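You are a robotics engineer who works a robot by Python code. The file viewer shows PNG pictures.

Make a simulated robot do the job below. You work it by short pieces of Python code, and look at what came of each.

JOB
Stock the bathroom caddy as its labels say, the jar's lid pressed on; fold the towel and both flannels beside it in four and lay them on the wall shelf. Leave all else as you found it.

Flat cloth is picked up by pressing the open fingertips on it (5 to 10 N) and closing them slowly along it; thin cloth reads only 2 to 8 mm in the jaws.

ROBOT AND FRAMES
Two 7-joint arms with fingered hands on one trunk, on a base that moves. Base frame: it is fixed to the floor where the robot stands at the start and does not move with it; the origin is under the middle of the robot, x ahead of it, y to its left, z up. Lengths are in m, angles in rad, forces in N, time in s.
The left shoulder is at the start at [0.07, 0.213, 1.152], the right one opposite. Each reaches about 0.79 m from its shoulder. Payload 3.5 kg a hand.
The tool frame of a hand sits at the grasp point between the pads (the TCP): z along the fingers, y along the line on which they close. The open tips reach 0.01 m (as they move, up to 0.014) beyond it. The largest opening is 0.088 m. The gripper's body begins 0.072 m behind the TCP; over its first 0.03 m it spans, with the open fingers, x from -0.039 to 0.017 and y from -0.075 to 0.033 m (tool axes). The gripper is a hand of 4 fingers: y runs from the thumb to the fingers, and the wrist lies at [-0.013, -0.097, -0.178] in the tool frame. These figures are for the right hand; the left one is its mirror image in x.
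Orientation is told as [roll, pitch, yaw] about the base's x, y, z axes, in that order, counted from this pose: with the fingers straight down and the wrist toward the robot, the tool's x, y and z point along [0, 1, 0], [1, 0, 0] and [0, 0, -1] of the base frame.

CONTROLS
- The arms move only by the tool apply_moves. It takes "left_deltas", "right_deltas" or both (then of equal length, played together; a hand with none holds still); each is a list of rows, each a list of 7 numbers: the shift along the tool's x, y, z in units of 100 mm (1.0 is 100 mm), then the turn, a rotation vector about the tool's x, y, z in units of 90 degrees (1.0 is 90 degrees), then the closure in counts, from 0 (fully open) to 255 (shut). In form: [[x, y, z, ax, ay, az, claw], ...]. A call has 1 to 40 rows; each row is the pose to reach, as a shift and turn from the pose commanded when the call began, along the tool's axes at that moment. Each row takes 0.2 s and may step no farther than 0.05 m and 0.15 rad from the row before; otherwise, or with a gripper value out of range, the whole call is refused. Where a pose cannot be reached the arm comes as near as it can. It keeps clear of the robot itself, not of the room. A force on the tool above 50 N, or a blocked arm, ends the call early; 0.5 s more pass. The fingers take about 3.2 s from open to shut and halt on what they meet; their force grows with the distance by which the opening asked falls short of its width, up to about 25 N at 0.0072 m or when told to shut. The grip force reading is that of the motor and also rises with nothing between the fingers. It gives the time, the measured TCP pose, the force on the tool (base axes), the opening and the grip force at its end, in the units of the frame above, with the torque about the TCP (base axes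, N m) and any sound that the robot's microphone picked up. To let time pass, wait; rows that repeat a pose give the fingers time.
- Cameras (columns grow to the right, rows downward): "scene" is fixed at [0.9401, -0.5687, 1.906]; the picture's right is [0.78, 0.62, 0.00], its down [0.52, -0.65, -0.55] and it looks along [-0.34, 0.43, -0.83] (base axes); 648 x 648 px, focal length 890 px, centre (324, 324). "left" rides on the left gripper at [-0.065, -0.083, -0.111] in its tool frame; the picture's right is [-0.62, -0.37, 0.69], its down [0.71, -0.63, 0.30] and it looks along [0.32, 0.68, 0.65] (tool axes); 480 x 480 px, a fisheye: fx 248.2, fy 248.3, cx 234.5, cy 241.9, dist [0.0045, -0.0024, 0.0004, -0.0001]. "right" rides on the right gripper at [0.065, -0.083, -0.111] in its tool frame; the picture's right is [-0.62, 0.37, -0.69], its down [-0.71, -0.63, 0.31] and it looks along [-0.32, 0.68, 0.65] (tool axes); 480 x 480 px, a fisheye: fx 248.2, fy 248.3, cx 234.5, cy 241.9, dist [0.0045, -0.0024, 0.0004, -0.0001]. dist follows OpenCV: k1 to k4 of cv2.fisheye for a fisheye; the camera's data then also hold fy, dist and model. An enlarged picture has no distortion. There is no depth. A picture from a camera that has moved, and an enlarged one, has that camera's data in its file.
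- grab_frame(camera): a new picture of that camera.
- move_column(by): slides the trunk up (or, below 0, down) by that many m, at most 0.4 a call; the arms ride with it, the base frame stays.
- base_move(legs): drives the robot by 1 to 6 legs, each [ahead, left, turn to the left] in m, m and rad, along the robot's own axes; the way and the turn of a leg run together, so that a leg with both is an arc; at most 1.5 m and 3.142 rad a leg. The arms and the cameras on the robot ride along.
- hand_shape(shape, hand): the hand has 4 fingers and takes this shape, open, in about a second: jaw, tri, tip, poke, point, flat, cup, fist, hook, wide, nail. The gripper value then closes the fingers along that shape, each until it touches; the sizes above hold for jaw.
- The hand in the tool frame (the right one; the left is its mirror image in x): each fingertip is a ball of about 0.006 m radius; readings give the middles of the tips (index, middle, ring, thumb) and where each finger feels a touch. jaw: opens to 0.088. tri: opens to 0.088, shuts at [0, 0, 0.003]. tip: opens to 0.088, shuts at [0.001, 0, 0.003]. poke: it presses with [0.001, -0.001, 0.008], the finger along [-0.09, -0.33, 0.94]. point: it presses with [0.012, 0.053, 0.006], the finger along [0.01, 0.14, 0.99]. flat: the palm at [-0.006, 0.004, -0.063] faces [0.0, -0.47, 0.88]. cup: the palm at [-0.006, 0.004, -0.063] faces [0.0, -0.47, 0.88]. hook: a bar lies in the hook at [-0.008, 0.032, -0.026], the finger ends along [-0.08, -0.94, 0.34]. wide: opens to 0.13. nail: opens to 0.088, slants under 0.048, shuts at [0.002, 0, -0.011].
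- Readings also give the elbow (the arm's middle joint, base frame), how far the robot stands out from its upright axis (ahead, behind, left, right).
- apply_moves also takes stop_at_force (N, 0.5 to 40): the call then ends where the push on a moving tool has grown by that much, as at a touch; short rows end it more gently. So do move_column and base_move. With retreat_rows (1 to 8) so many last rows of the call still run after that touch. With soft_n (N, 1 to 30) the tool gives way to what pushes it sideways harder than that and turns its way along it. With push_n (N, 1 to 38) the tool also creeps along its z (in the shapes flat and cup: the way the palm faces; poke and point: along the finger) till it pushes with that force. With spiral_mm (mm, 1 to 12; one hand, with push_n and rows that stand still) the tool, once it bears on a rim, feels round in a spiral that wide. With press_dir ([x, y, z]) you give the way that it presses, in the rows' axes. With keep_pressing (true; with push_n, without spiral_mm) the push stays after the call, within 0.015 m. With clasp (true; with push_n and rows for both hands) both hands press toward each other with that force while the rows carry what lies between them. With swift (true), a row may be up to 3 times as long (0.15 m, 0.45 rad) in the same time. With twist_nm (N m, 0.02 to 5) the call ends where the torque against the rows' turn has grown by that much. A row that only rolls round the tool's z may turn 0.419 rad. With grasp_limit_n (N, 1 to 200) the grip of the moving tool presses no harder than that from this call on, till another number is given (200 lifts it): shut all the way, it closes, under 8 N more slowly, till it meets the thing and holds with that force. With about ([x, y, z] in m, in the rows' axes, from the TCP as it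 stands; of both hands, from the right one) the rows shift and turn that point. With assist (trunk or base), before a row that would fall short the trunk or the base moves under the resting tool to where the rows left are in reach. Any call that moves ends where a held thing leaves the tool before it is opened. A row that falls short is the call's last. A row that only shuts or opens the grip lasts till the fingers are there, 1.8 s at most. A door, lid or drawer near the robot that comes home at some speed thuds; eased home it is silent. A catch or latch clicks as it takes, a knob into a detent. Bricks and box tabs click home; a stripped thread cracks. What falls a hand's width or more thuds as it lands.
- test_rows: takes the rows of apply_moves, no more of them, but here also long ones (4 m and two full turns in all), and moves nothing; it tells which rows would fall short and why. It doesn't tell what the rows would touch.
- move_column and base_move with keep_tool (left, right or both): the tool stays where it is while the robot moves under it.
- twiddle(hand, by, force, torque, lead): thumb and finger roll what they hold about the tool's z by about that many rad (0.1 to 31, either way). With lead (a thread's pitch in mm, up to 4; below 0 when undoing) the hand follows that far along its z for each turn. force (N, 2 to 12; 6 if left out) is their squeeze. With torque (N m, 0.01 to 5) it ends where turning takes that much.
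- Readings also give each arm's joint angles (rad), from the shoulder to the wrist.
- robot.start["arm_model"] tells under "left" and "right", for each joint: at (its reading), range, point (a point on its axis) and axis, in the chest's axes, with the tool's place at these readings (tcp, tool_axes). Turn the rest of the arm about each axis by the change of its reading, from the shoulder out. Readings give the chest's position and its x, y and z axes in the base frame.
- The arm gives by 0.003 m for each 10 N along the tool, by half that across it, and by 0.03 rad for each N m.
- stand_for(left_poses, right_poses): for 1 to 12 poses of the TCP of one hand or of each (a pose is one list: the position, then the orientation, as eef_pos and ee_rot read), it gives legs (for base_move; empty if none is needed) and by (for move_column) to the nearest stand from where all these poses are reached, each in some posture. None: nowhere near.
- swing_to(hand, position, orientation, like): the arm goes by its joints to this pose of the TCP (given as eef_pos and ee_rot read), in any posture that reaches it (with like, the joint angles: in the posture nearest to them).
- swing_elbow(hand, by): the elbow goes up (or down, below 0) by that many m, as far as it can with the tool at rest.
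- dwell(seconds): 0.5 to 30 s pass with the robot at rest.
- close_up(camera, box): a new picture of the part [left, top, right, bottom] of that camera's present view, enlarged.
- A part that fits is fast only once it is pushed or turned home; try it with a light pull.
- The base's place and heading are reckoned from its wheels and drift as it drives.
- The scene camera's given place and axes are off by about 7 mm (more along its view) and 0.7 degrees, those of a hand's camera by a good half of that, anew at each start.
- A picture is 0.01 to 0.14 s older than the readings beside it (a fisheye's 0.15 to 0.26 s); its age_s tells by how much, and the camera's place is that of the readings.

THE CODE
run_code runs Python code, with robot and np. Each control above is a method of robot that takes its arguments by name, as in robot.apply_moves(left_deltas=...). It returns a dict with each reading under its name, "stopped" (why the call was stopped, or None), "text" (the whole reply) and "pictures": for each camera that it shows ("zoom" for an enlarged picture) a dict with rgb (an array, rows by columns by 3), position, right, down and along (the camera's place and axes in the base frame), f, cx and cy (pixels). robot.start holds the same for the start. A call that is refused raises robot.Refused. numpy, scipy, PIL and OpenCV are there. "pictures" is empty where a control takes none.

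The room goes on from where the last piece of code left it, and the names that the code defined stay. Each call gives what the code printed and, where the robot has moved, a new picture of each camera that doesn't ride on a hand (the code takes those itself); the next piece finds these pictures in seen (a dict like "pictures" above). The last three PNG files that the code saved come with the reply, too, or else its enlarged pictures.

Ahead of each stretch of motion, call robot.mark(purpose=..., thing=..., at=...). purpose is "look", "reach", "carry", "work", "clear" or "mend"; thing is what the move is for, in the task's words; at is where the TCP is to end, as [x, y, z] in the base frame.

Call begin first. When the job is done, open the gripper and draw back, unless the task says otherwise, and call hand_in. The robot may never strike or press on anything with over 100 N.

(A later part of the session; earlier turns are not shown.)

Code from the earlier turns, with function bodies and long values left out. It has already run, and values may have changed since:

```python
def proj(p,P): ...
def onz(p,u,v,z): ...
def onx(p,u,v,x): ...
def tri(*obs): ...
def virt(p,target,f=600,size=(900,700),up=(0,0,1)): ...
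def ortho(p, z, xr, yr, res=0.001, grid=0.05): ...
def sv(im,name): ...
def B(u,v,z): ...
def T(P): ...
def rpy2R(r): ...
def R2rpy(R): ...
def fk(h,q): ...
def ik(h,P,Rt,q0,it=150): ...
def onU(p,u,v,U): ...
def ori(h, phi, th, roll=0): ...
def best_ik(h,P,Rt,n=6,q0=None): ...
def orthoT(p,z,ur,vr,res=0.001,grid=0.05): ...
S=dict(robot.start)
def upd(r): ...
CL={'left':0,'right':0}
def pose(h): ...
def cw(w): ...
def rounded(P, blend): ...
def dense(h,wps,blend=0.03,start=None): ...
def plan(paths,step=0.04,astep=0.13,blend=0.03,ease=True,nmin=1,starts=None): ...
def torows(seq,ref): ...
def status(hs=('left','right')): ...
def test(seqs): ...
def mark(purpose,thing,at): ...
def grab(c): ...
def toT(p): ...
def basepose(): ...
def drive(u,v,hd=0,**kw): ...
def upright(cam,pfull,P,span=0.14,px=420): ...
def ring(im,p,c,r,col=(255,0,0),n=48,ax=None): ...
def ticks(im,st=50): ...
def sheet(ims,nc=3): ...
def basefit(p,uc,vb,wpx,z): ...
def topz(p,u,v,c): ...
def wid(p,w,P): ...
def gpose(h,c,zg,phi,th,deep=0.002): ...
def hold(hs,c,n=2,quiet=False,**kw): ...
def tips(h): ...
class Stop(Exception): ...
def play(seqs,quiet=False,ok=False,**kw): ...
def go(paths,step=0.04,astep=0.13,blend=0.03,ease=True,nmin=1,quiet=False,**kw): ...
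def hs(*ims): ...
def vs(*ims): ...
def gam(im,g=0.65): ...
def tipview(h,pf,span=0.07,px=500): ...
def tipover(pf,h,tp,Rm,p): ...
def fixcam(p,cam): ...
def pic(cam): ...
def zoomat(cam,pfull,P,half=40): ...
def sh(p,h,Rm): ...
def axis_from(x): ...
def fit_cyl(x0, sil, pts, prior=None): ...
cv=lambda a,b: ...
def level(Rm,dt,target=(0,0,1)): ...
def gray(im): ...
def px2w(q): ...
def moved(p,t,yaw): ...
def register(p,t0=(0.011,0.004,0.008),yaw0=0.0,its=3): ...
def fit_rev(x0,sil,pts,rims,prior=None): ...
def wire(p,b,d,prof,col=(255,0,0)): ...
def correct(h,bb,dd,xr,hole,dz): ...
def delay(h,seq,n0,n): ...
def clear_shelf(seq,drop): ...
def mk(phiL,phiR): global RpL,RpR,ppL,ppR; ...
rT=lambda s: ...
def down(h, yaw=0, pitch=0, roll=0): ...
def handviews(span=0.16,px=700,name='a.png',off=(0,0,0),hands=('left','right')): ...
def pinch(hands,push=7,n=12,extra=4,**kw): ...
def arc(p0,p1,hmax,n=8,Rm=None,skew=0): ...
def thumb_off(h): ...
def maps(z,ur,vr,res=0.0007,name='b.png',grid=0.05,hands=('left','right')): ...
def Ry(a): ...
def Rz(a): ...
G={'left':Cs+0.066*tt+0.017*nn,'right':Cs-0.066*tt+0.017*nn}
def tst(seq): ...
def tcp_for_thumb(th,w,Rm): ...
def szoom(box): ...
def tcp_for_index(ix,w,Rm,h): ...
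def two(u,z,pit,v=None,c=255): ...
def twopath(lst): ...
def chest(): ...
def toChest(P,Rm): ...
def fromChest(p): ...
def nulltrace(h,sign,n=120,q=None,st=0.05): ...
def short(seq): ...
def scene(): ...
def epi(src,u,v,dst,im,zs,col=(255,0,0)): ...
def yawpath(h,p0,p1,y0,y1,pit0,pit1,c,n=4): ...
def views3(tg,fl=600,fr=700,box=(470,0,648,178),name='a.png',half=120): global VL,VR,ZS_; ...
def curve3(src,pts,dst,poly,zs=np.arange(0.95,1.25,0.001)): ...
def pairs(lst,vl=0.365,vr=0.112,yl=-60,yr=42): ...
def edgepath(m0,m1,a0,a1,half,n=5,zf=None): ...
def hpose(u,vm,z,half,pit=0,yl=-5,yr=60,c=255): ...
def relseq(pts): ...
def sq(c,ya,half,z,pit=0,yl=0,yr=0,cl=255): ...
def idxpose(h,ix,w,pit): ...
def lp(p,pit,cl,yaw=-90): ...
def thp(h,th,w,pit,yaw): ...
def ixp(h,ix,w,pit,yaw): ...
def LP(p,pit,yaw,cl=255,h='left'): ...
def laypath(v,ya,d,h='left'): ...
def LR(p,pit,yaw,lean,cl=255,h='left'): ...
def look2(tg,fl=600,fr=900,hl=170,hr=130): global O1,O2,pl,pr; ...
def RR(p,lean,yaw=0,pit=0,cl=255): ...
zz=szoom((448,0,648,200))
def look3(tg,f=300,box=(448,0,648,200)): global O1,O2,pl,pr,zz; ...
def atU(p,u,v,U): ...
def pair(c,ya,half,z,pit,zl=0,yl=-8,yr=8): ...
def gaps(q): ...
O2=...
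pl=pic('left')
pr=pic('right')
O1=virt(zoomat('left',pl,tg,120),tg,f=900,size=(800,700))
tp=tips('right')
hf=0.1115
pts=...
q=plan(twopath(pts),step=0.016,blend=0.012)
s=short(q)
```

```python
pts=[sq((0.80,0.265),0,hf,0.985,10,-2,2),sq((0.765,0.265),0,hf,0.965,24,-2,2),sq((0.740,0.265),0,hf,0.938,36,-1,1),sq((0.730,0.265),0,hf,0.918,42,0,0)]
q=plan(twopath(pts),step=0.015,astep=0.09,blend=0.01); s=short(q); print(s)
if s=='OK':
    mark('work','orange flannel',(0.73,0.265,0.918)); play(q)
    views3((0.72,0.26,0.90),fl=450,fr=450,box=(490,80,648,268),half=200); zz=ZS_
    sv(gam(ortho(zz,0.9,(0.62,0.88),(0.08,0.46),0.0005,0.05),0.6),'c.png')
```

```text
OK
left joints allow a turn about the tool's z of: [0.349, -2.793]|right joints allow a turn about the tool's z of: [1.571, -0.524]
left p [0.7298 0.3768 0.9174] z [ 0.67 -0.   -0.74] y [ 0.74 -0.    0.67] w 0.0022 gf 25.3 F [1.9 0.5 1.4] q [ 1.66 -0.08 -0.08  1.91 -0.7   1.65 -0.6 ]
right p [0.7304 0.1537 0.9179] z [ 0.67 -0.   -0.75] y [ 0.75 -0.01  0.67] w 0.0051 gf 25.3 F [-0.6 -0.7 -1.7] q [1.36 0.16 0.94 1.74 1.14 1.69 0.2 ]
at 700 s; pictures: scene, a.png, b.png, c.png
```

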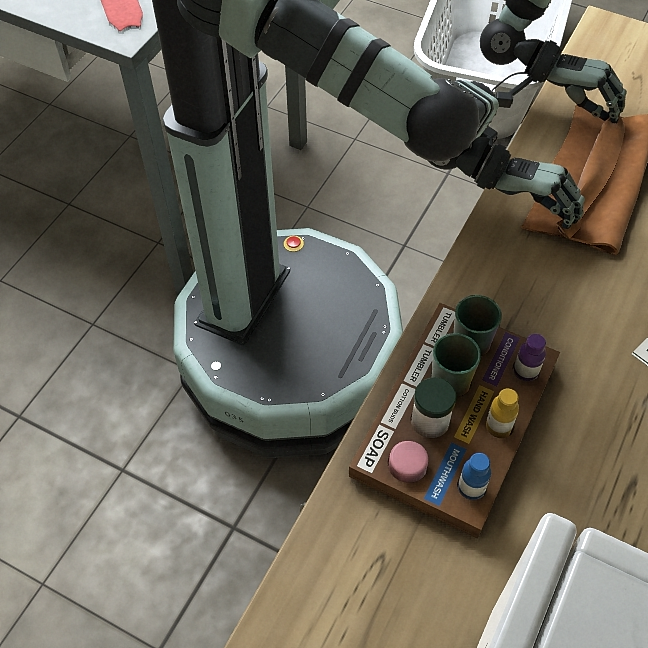

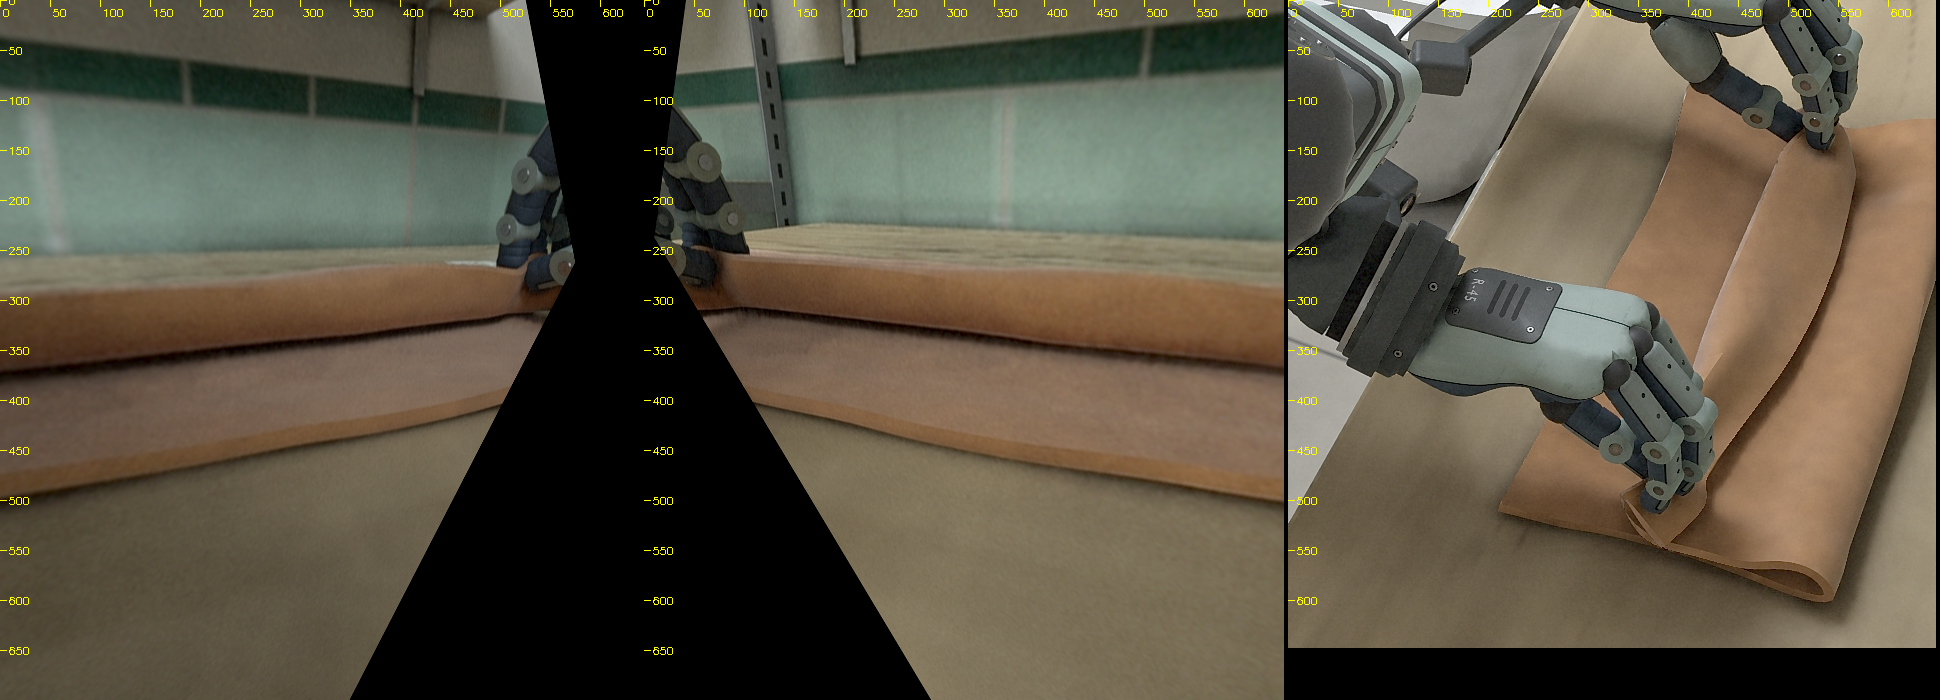

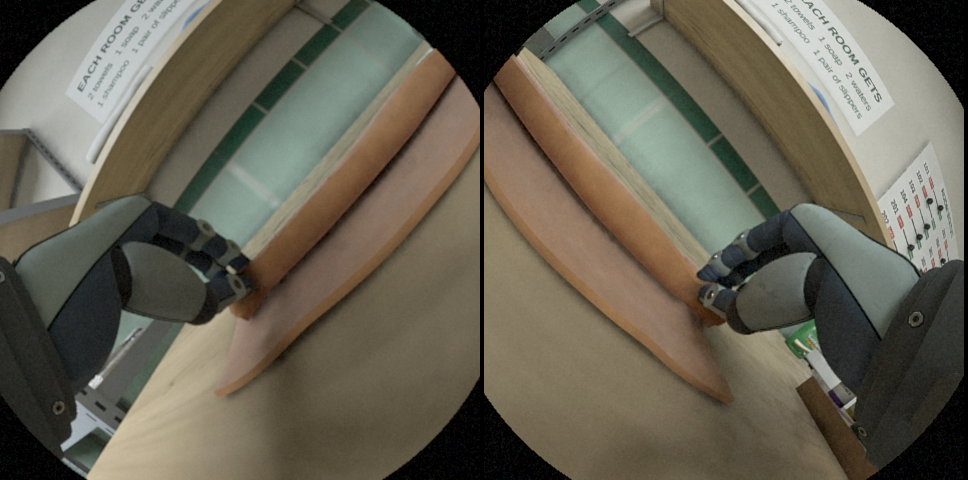

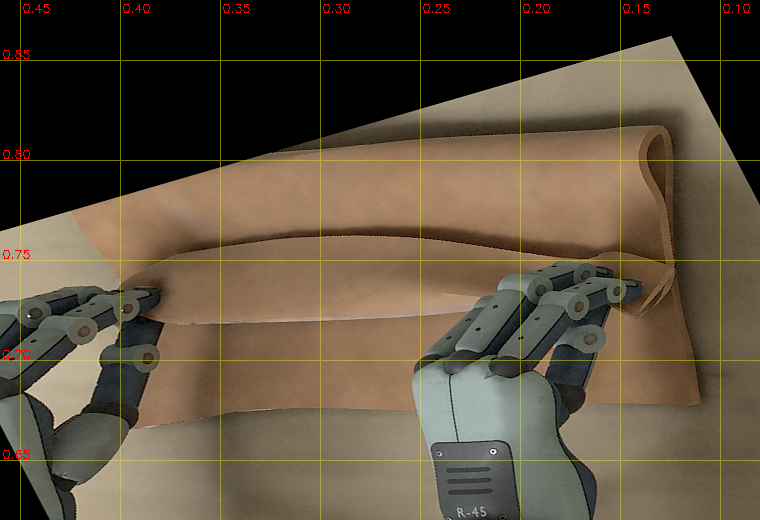

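```python
Rm={h:pose(h)[1] for h in G}
P1={'left':np.array([0.718,0.377,0.917]),'right':np.array([0.722,0.152,0.917])}
seq={}
for h in G:
    p0=pose(h)[0]; s=[(p0+(P1[h]-p0)*f,Rm[h],255) for f in (0.4,0.8,1.0)]
    th=P1[h]+Rm[h]@np.array([0,-0.0085,0.002])
    for w in np.linspace(0.004,0.05,9)[1:]:
        s.append((tcp_for_thumb(th+np.array([-0.45*(w-0.004),0,0]),w,Rm[h]),Rm[h],cw(w)))
    seq[h]=s
s=short(seq); print(s)
if s=='OK':
    mark('work','orange flannel',seq['right'][-1][0]); play(seq); print(tips('left'),tips('right'))
    views3((0.72,0.26,0.90),fl=450,fr=450,box=(490,80,648,268),half=200)
```

```text
OK
left joints allow a turn about the tool's z of: [0.175, -1.571]|right joints allow a turn about the tool's z of: [1.047, -0.524]
left p [0.7148 0.3764 0.9324] z [ 0.67 -0.   -0.74] y [ 0.74 -0.    0.67] w 0.0438 gf 0.1 F [1.9 0.9 0.9] q [ 1.7  -0.13 -0.12  2.01 -0.7   1.7  -0.55]
right p [0.7189 0.1522 0.9324] z [ 0.67 -0.   -0.75] y [ 0.75 -0.01  0.67] w 0.0416 gf 0.2 F [-0.9 -0.8 -1.8] q [1.33 0.25 1.04 1.83 1.15 1.75 0.09]
[[0.7388 0.3717 0.9489]
 [0.7387 0.3859 0.9502]
 [0.7378 0.3991 0.9524]
 [0.6948 0.3764 0.91  ]] [[0.7424 0.1569 0.9482]
 [0.7425 0.1435 0.9482]
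 [0.741  0.1286 0.9518]
 [0.6987 0.1526 0.9116]]
at 704 s; pictures: scene, a.png, b.png
```

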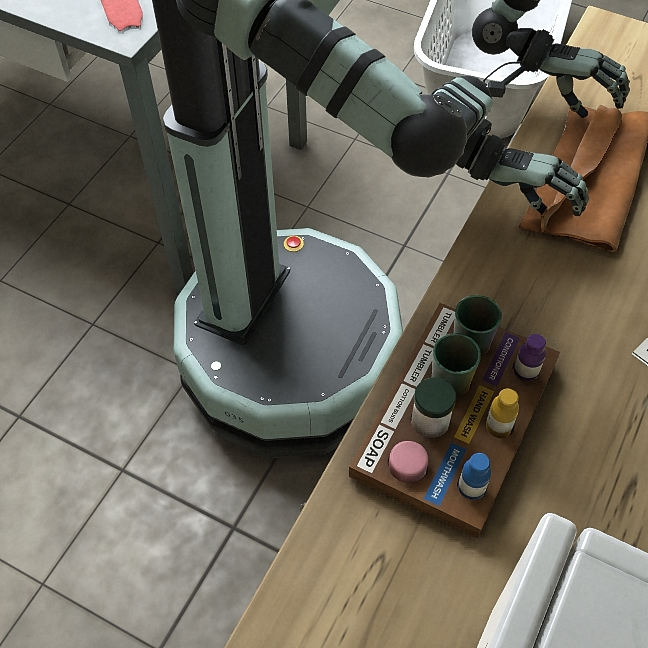

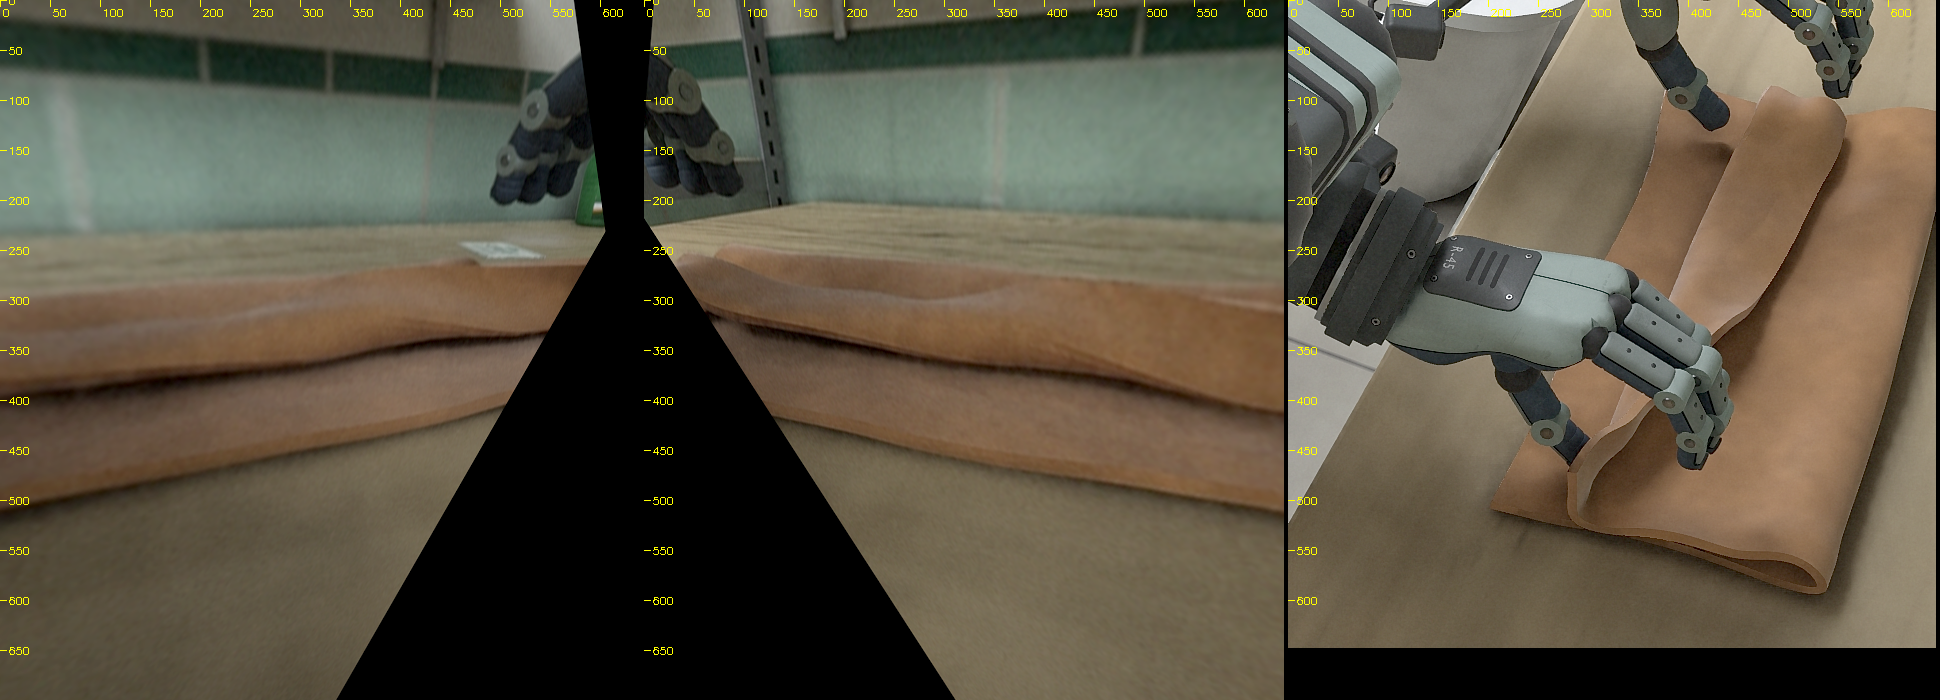

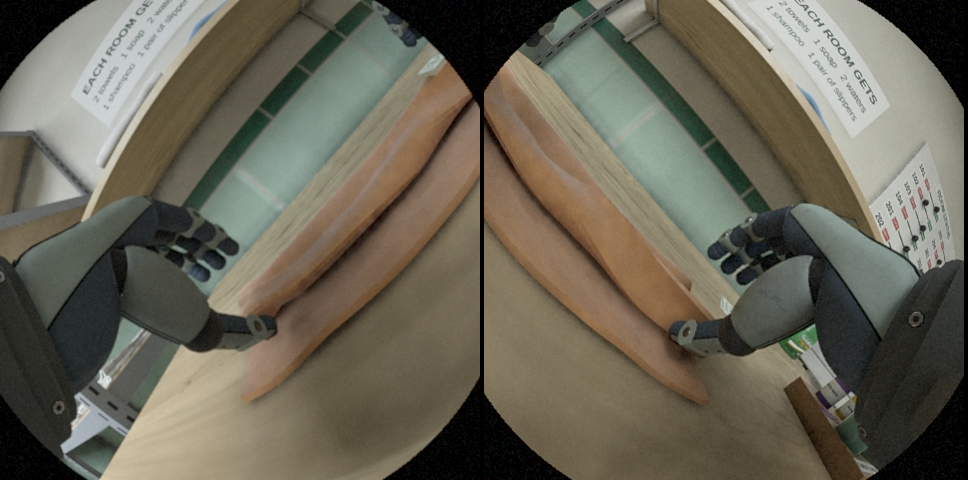

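```python
VH={'left':0.368,'right':0.157}
wp={'left':[idxpose('left',(0.760,0.368,0.932),0.062,18),idxpose('left',(0.762,0.368,0.9075),0.07,-4),idxpose('left',(0.72,0.368,0.908),0.075,-5),idxpose('left',(0.688,0.368,0.912),0.075,-5)],
    'right':[idxpose('right',(0.745,0.157,0.935),0.062,18),idxpose('right',(0.745,0.157,0.914),0.07,-4),idxpose('right',(0.715,0.157,0.912),0.075,-5),idxpose('right',(0.688,0.157,0.914),0.075,-5)]}
q=plan(wp,step=0.012,astep=0.12,blend=0.005); s=short(q); print(s,gaps(q))
for h in G: print(h,[ (np.round(p+Rm@np.array([0,-(0.088*(1-c/255)/2+0.0065),0.002]),3)[[0,2]].tolist()) for p,Rm,c in q[h]])
if s=='OK':
    mark('work','orange flannel',q['right'][-1][0]); play(q)
    views3((0.72,0.26,0.90),fl=450,fr=450,box=(490,80,648,268),half=200)
    zz=ZS_; pl=pic('left'); pr=pic('right')
    sv(hs(*[gam(ortho(p,0.897,(0.62,0.88),(0.08,0.46),0.0006,0.05),g) for p,g in((zz,0.6),(pl,0.7),(pr,0.7))]),'c.png')
```

```text
OK [0.093, 0.093, 0.092, 0.092, 0.093, 0.094, 0.094, 0.092, 0.091, 0.091, 0.091, 0.091, 0.091, 0.091, 0.091]
left [[0.692, 0.909], [0.691, 0.909], [0.69, 0.909], [0.688, 0.91], [0.686, 0.911], [0.683, 0.912], [0.679, 0.913], [0.67, 0.915], [0.658, 0.915], [0.646, 0.916], [0.634, 0.917], [0.623, 0.918], [0.611, 0.919], [0.604, 0.92], [0.601, 0.921]]
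right [[0.694, 0.91], [0.688, 0.91], [0.682, 0.911], [0.677, 0.912], [0.673, 0.914], [0.669, 0.915], [0.666, 0.917], [0.662, 0.92], [0.652, 0.921], [0.642, 0.921], [0.631, 0.921], [0.62, 0.921], [0.61, 0.922], [0.604, 0.922], [0.601, 0.923]]
left joints allow a turn about the tool's z of: [3.491, -3.84]|right joints allow a turn about the tool's z of: [1.571, -3.491]
left p [0.6445 0.3728 0.9182] z [-0.09  0.   -1.  ] y [ 1.    0.   -0.09] w 0.0746 gf 0.2 F [0.8 0.  0.4] q [ 1.47  0.73  1.3   2.13  1.19  0.78 -0.25]
right p [0.6447 0.1515 0.9205] z [-0.08 -0.   -1.  ] y [ 1.    0.01 -0.08] w 0.0755 gf 0.0 F [-0.  -1.3  0.8] q [1.63 0.3  1.13 2.01 1.22 0.69 0.12]
at 708 s; pictures: scene, a.png, b.png, c.png
```

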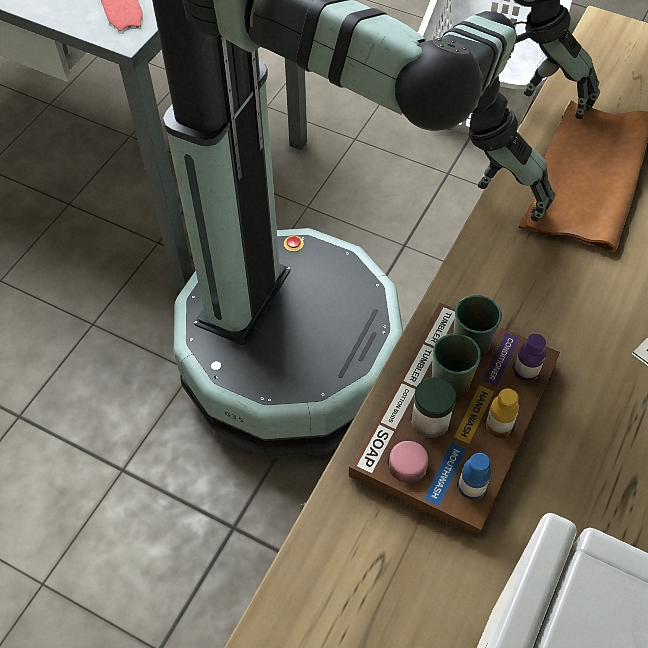

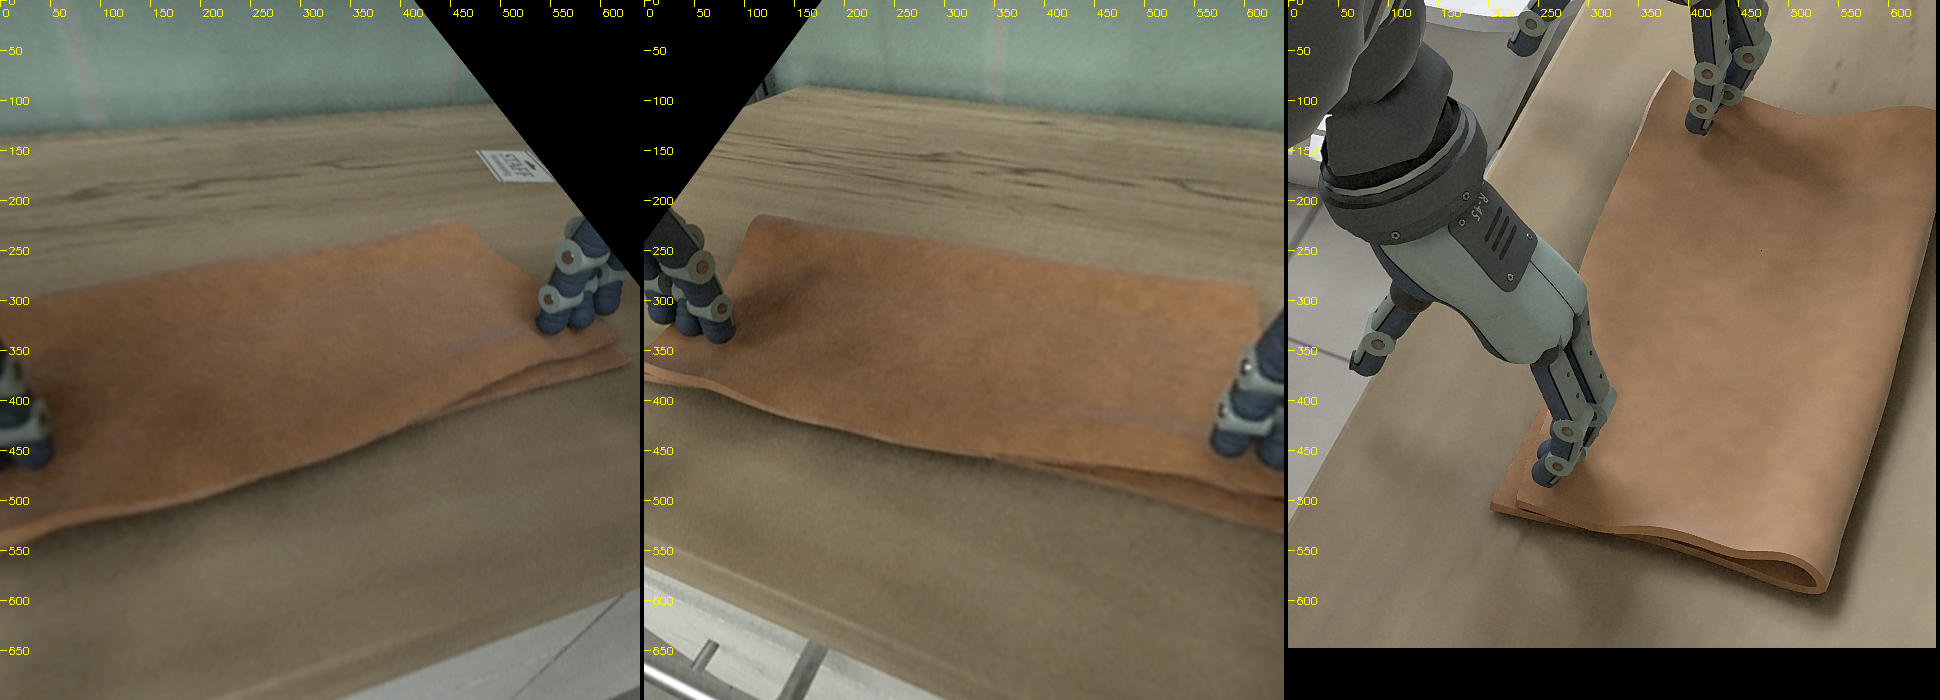

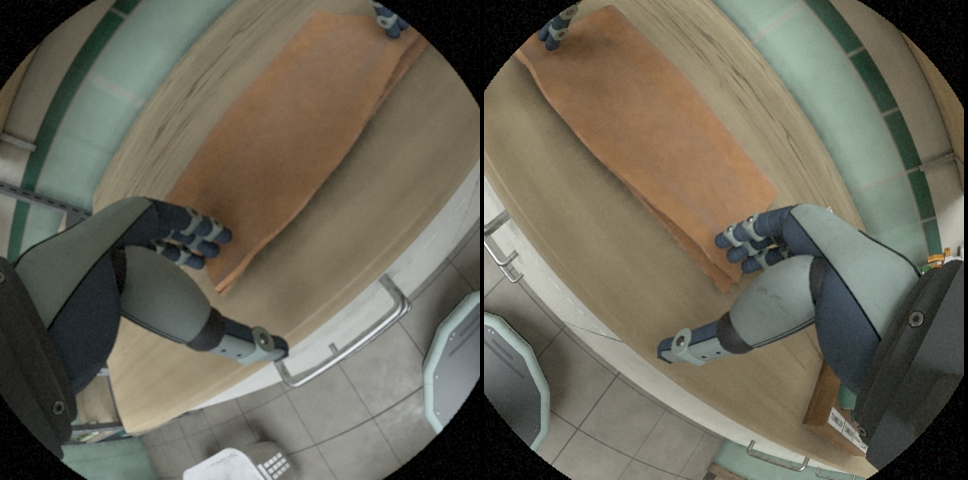

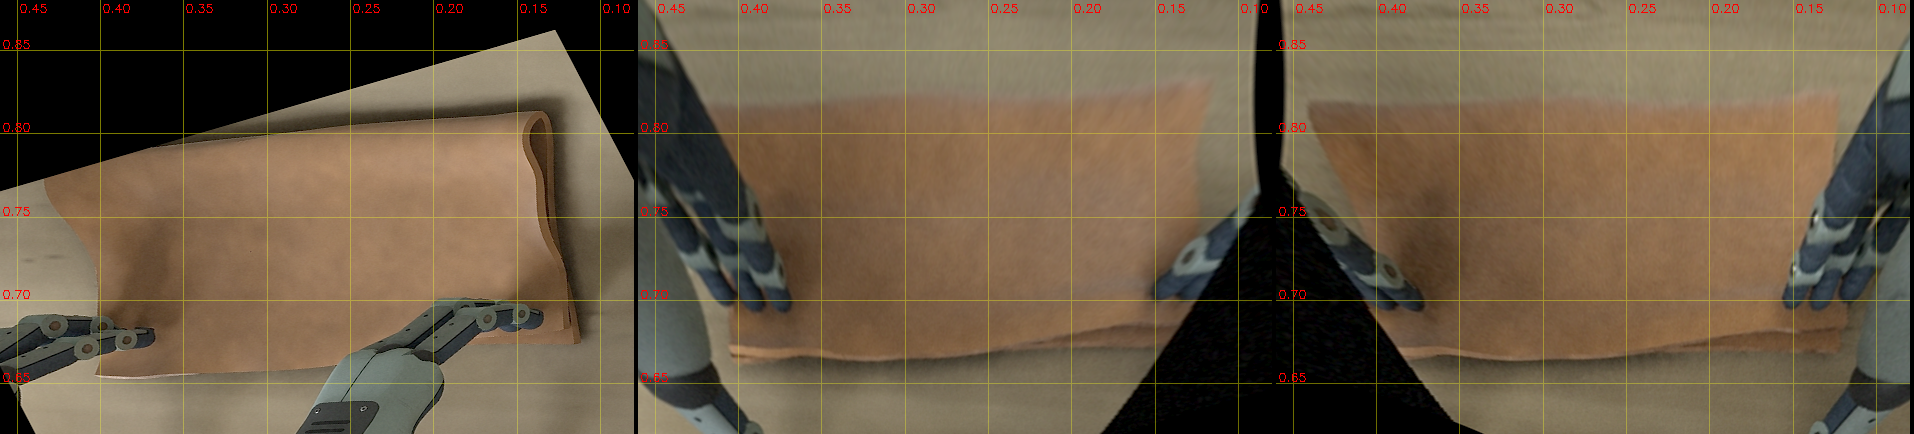

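```python
wpL=[lp((0.648,0.373,0.948),-5,cw(0.06),-4),lp((0.705,0.372,0.965),0,cw(0.045),-55),lp((0.731,0.368,0.935),0,cw(0.036))]
wpR=[(np.array((0.642,0.148,0.95)),down('right',0,-5),cw(0.06)),(np.array((0.62,0.02,0.985)),down('right',0,-5),cw(0.05))]
rest=[lp((0.731,0.368,0.905),0,255),lp((0.733,0.33,0.958),-10,255),lp((0.736,0.25,0.972),-26,255),lp((0.74,0.178,0.926),-34,255),thp('left',(0.75,0.245,0.945),0.07,-12,-90),thp('left',(0.75,0.245,0.919),0.074,12,-90),thp('left',(0.75,0.17,0.919),0.074,12,-90)]
print(short(plan({'left':wpL+rest})))
seq=plan({'left':wpL,'right':wpR},step=0.03); s=short(seq); print(s,len(seq['left']))
if s=='OK':
    mark('reach','orange flannel',(0.731,0.368,0.935))
    play(seq)
    zz=szoom((490,80,648,268)); pl=pic('left'); pr=pic('right')
    ims=[gam(ortho(p,0.897,(0.62,0.86),(0.08,0.46),0.0006,0.05),g) for p,g in((zz,0.6),(pl,0.7),(pr,0.7))]
    sv(hs(*ims),'a.png'); sv(hs(gam(pl['rgb']),gam(pr['rgb']),gam(zz['rgb'],0.6)),'b.png')
```

```text
OK
OK 15
left joints allow a turn about the tool's z of: [2.443, -3.491]|right joints allow a turn about the tool's z of: [3.84, -3.491]
left p [0.7313 0.3688 0.9353] z [ 0.  0. -1.] y [-0. -1. -0.] w 0.0358 gf 0.0 F [ 0.5 -0.1  0.3] q [ 1.56  0.67  1.22  1.35  0.75 -0.54 -2.3 ]
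right p [0.6197 0.0192 0.9851] z [-0.09 -0.   -1.  ] y [ 1.   -0.   -0.09] w 0.0518 gf 0.0 F [ 0.2 -1.3  0.6] q [ 1.92  0.84  1.02  2.37  1.13  0.59 -0.14]
at 712 s; pictures: scene, a.png, b.png
```

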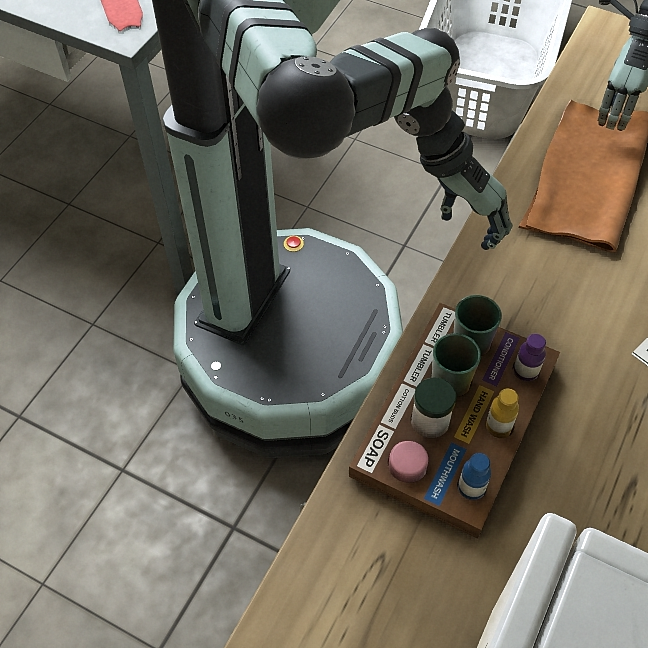

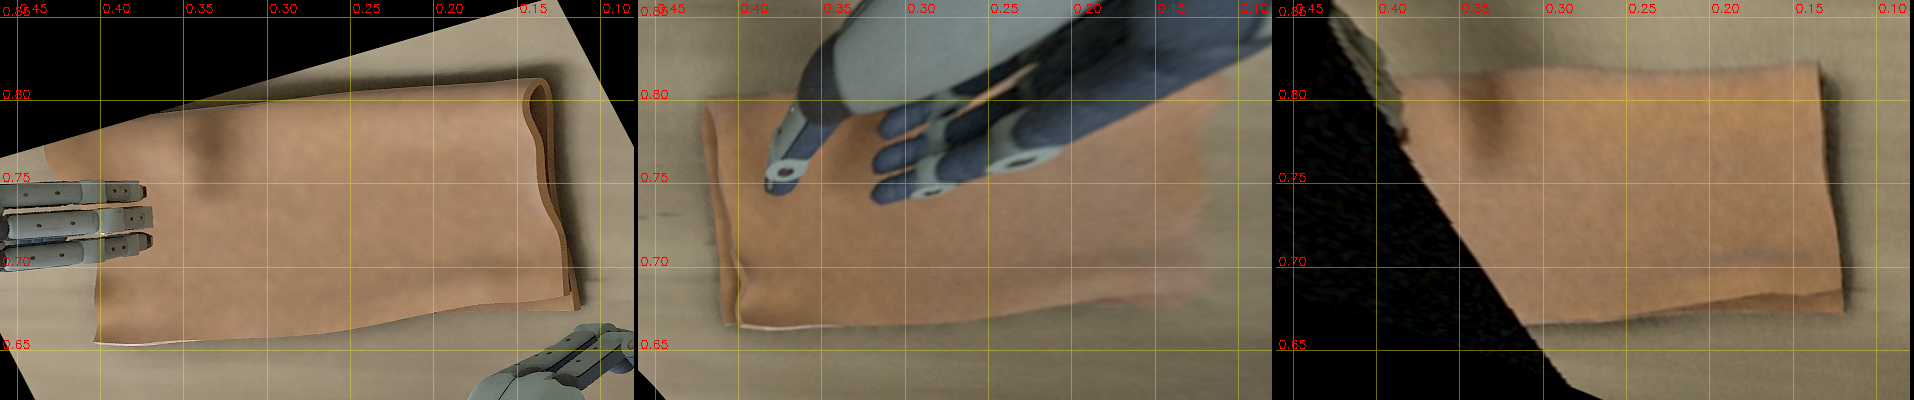

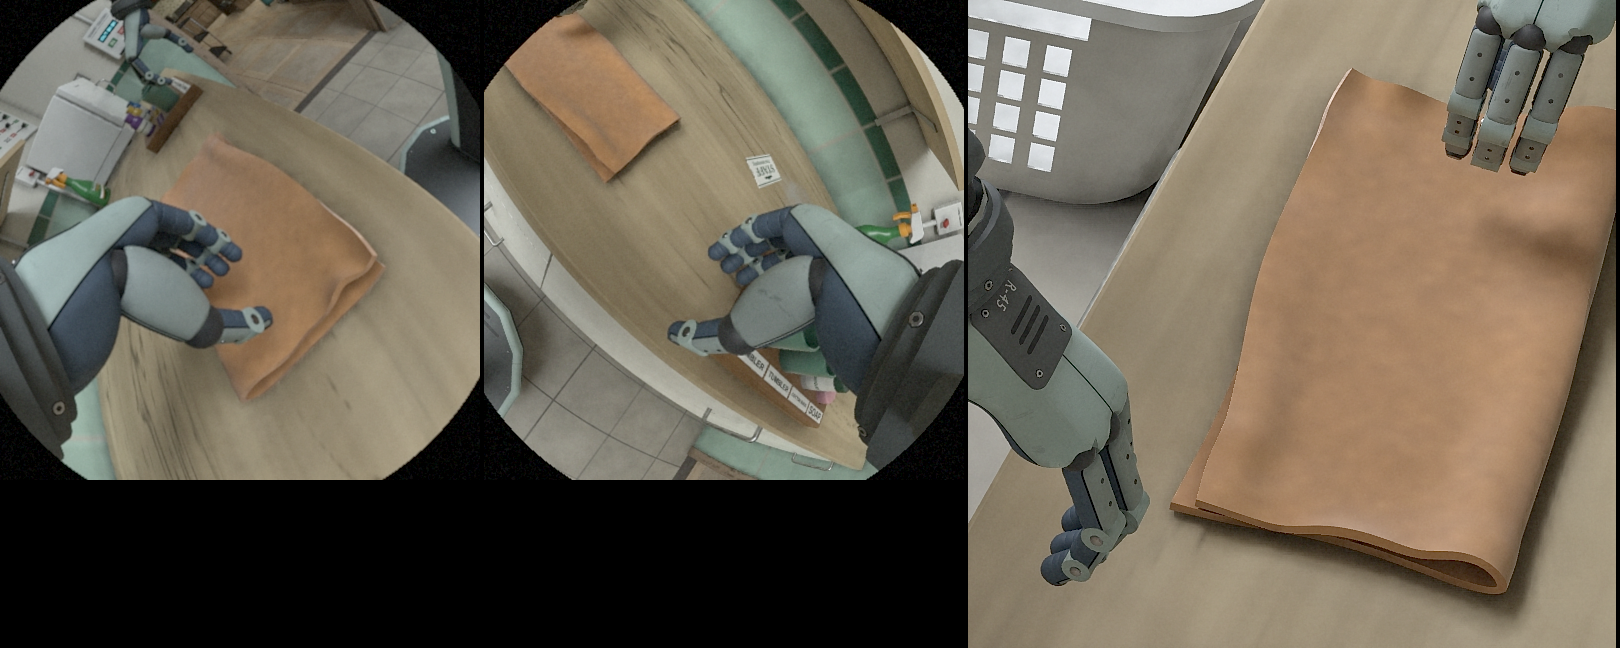

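```python
mark('reach','orange flannel',(0.733,0.3715,0.905))
go({'left':[lp((0.733,0.3715,0.922),0,cw(0.037),-87),lp((0.733,0.3715,0.910),0,cw(0.037),-87)]},step=0.012)
hold('left',CL['left'],6,push_n=7)
pinch(['left'],push=7,n=9)
w=S['left_grip_width']
if w>0.004:
    mark('work','orange flannel',(0.735,0.332,0.958))
    go({'left':[lp((0.734,0.363,0.925),-2,255,-87),lp((0.735,0.332,0.958),-10,255,-87)]},step=0.015,blend=0.015)
views3((0.735,0.33,0.93),fl=700,fr=1200,box=(490,80,648,268),half=150)
```

```text
left joints allow a turn about the tool's z of: [2.443, -3.316]
left p [0.733  0.371  0.9095] z [-0.01  0.   -1.  ] y [ 0.05 -1.   -0.  ] w 0.0365 gf 0.1 F [0.6 0.1 0.3] q [ 1.5   0.66  1.21  1.32  0.7  -0.51 -2.28]
left p [0.7325 0.3708 0.9042] z [ 0. -0. -1.] y [ 0.05 -1.    0.  ] w 0.0365 gf 0.0 F [0.2 1.  6.6] q [ 1.49  0.66  1.2   1.31  0.68 -0.51 -2.28]
left [[-0.0006, 0.0113, 0.0028], [0.0096, 0.0088, 0.0014], [0.0248, 0.0068, 0.0], [-0.0017, -0.0052, 0.0003]] None
None
left p [0.7326 0.3695 0.9032] z [ 0. -0. -1.] y [ 0.05 -1.    0.  ] w 0.008 gf 24.8 F [ 0.6 -0.6  7.4] q [ 1.49  0.66  1.2   1.3   0.67 -0.51 -2.28]
left joints allow a turn about the tool's z of: [2.269, -2.793]
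left p [0.7352 0.3334 0.9539] z [-0.01  0.18 -0.98] y [ 0.05 -0.98 -0.18] w 0.0038 gf 25.2 F [ 0.8  0.3 -0.3] q [ 1.66  0.52  1.19  1.38  0.85 -0.4  -2.1 ]
at 720 s; pictures: scene, a.png, b.png
```

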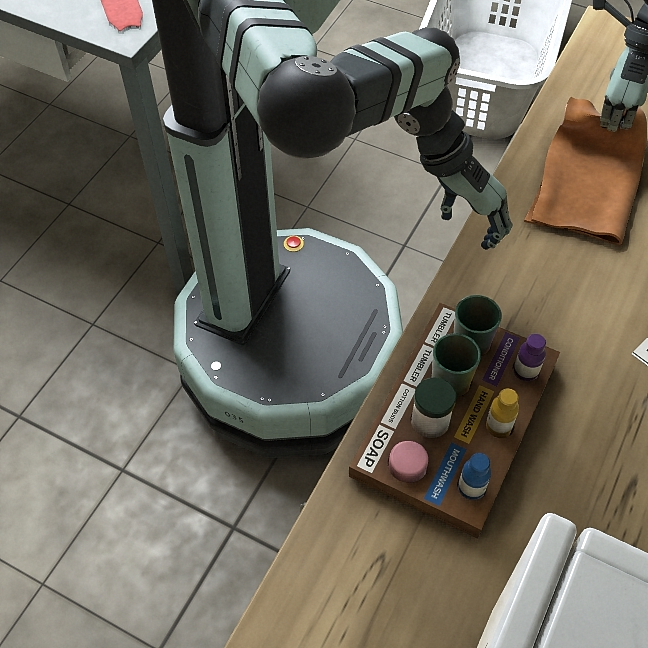

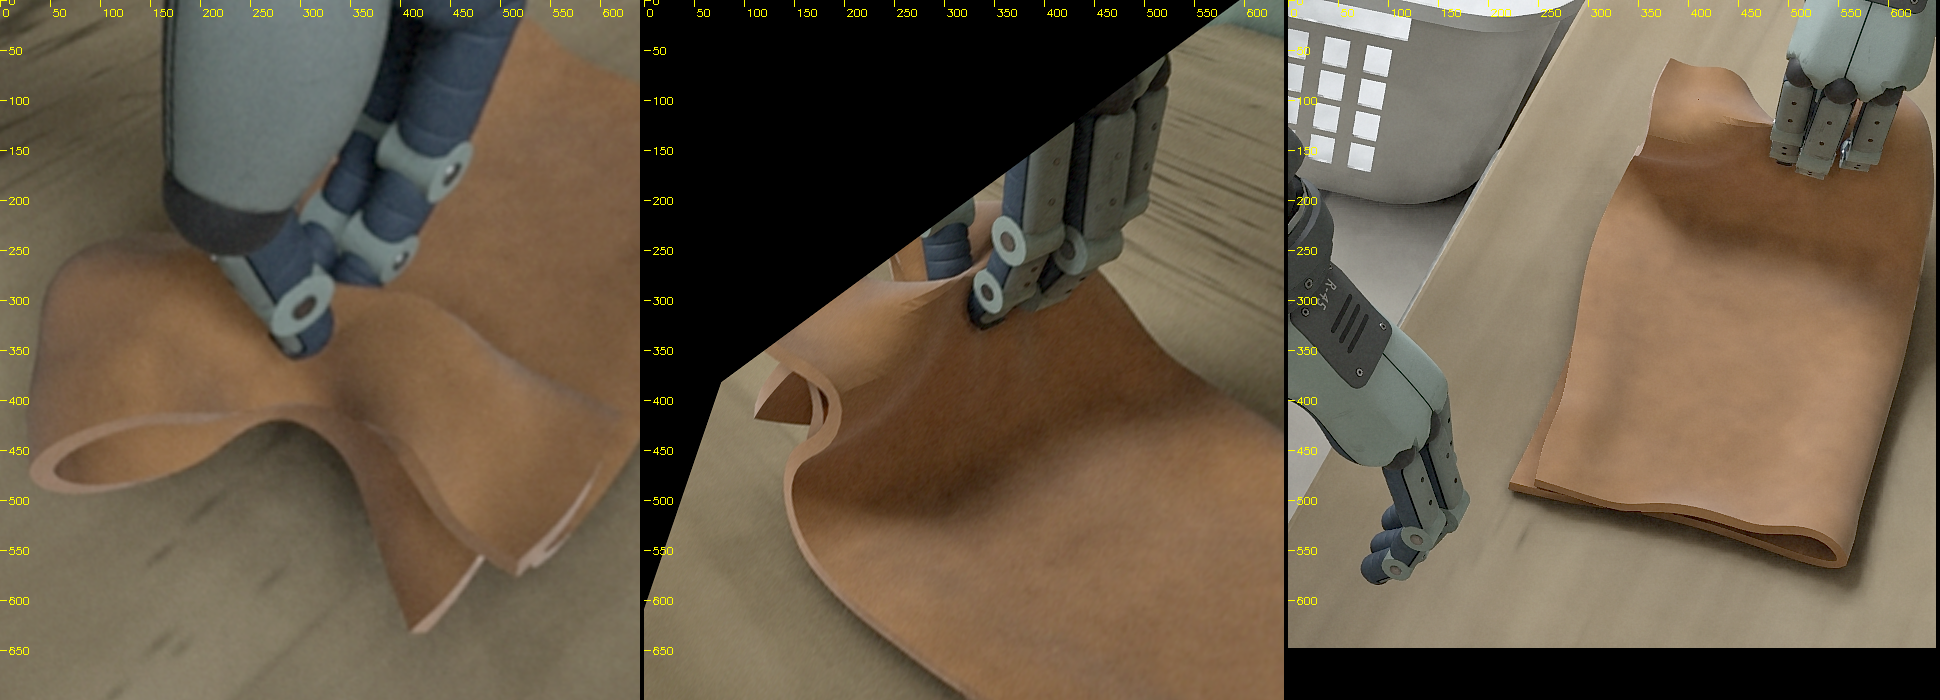

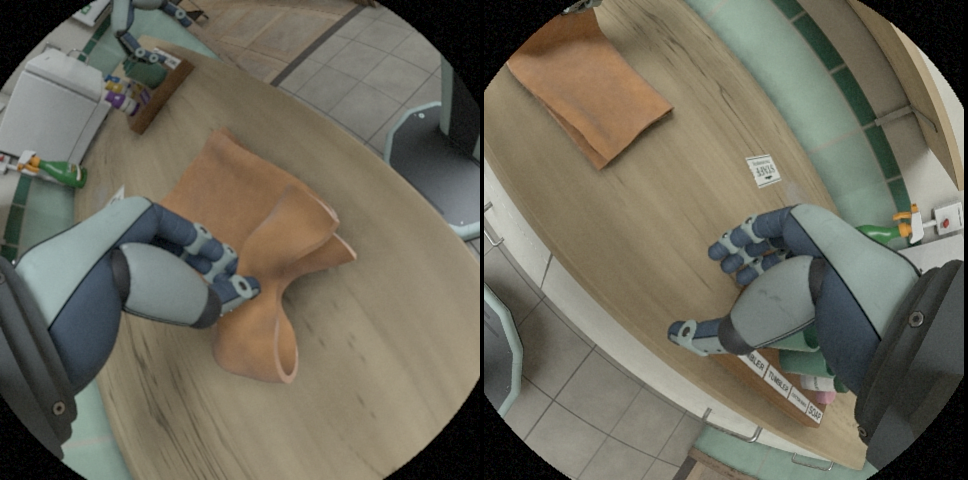

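```python
Zs=ZS_
a=onz(Zs,1510-1288,490,0.891); b=onz(Zs,1843-1288,566,0.893); print(a,b,onz(Zs,1535-1288,486,0.896))
uc=(a[0]+b[0])/2+0.002; print(uc)
mark('work','orange flannel',(uc,0.215,0.945))
seq=plan({'left':[lp((0.738,0.295,0.975),-18,255,-87),lp(((0.738+uc)/2,0.252,0.972),-26,255,-86),lp((uc,0.215,0.947),-32,255,-86)]},step=0.015,blend=0.015)
s=short(seq); print(s)
if s=='OK':
    play(seq)
    views3((0.745,0.23,0.92),fl=600,fr=900,box=(490,100,648,278),half=150)
    pl=pic('left'); pr=pic('right')
    sv(hs(*[gam(ortho(p,z,(0.62,0.86),(0.08,0.34),0.0005,0.05),g) for p,g,z in((ZS_,0.6,0.897),(pl,0.7,0.9),(pr,0.7,0.897))]),'c.png')
```

```text
[0.678  0.1308 0.891 ] [0.8162 0.1547 0.893 ] [0.6873 0.1334 0.896 ]
0.7491158099144042
OK
left joints allow a turn about the tool's z of: [0.349, -1.396]
left p [0.7498 0.2153 0.9471] z [-0.03  0.53 -0.85] y [ 0.06 -0.85 -0.53] w 0.0035 gf 25.0 F [-0.3  1.2 -0.6] q [ 1.66 -0.23  0.95  0.74  1.07 -0.55 -1.97]
at 723 s; pictures: scene, a.png, b.png, c.png
```

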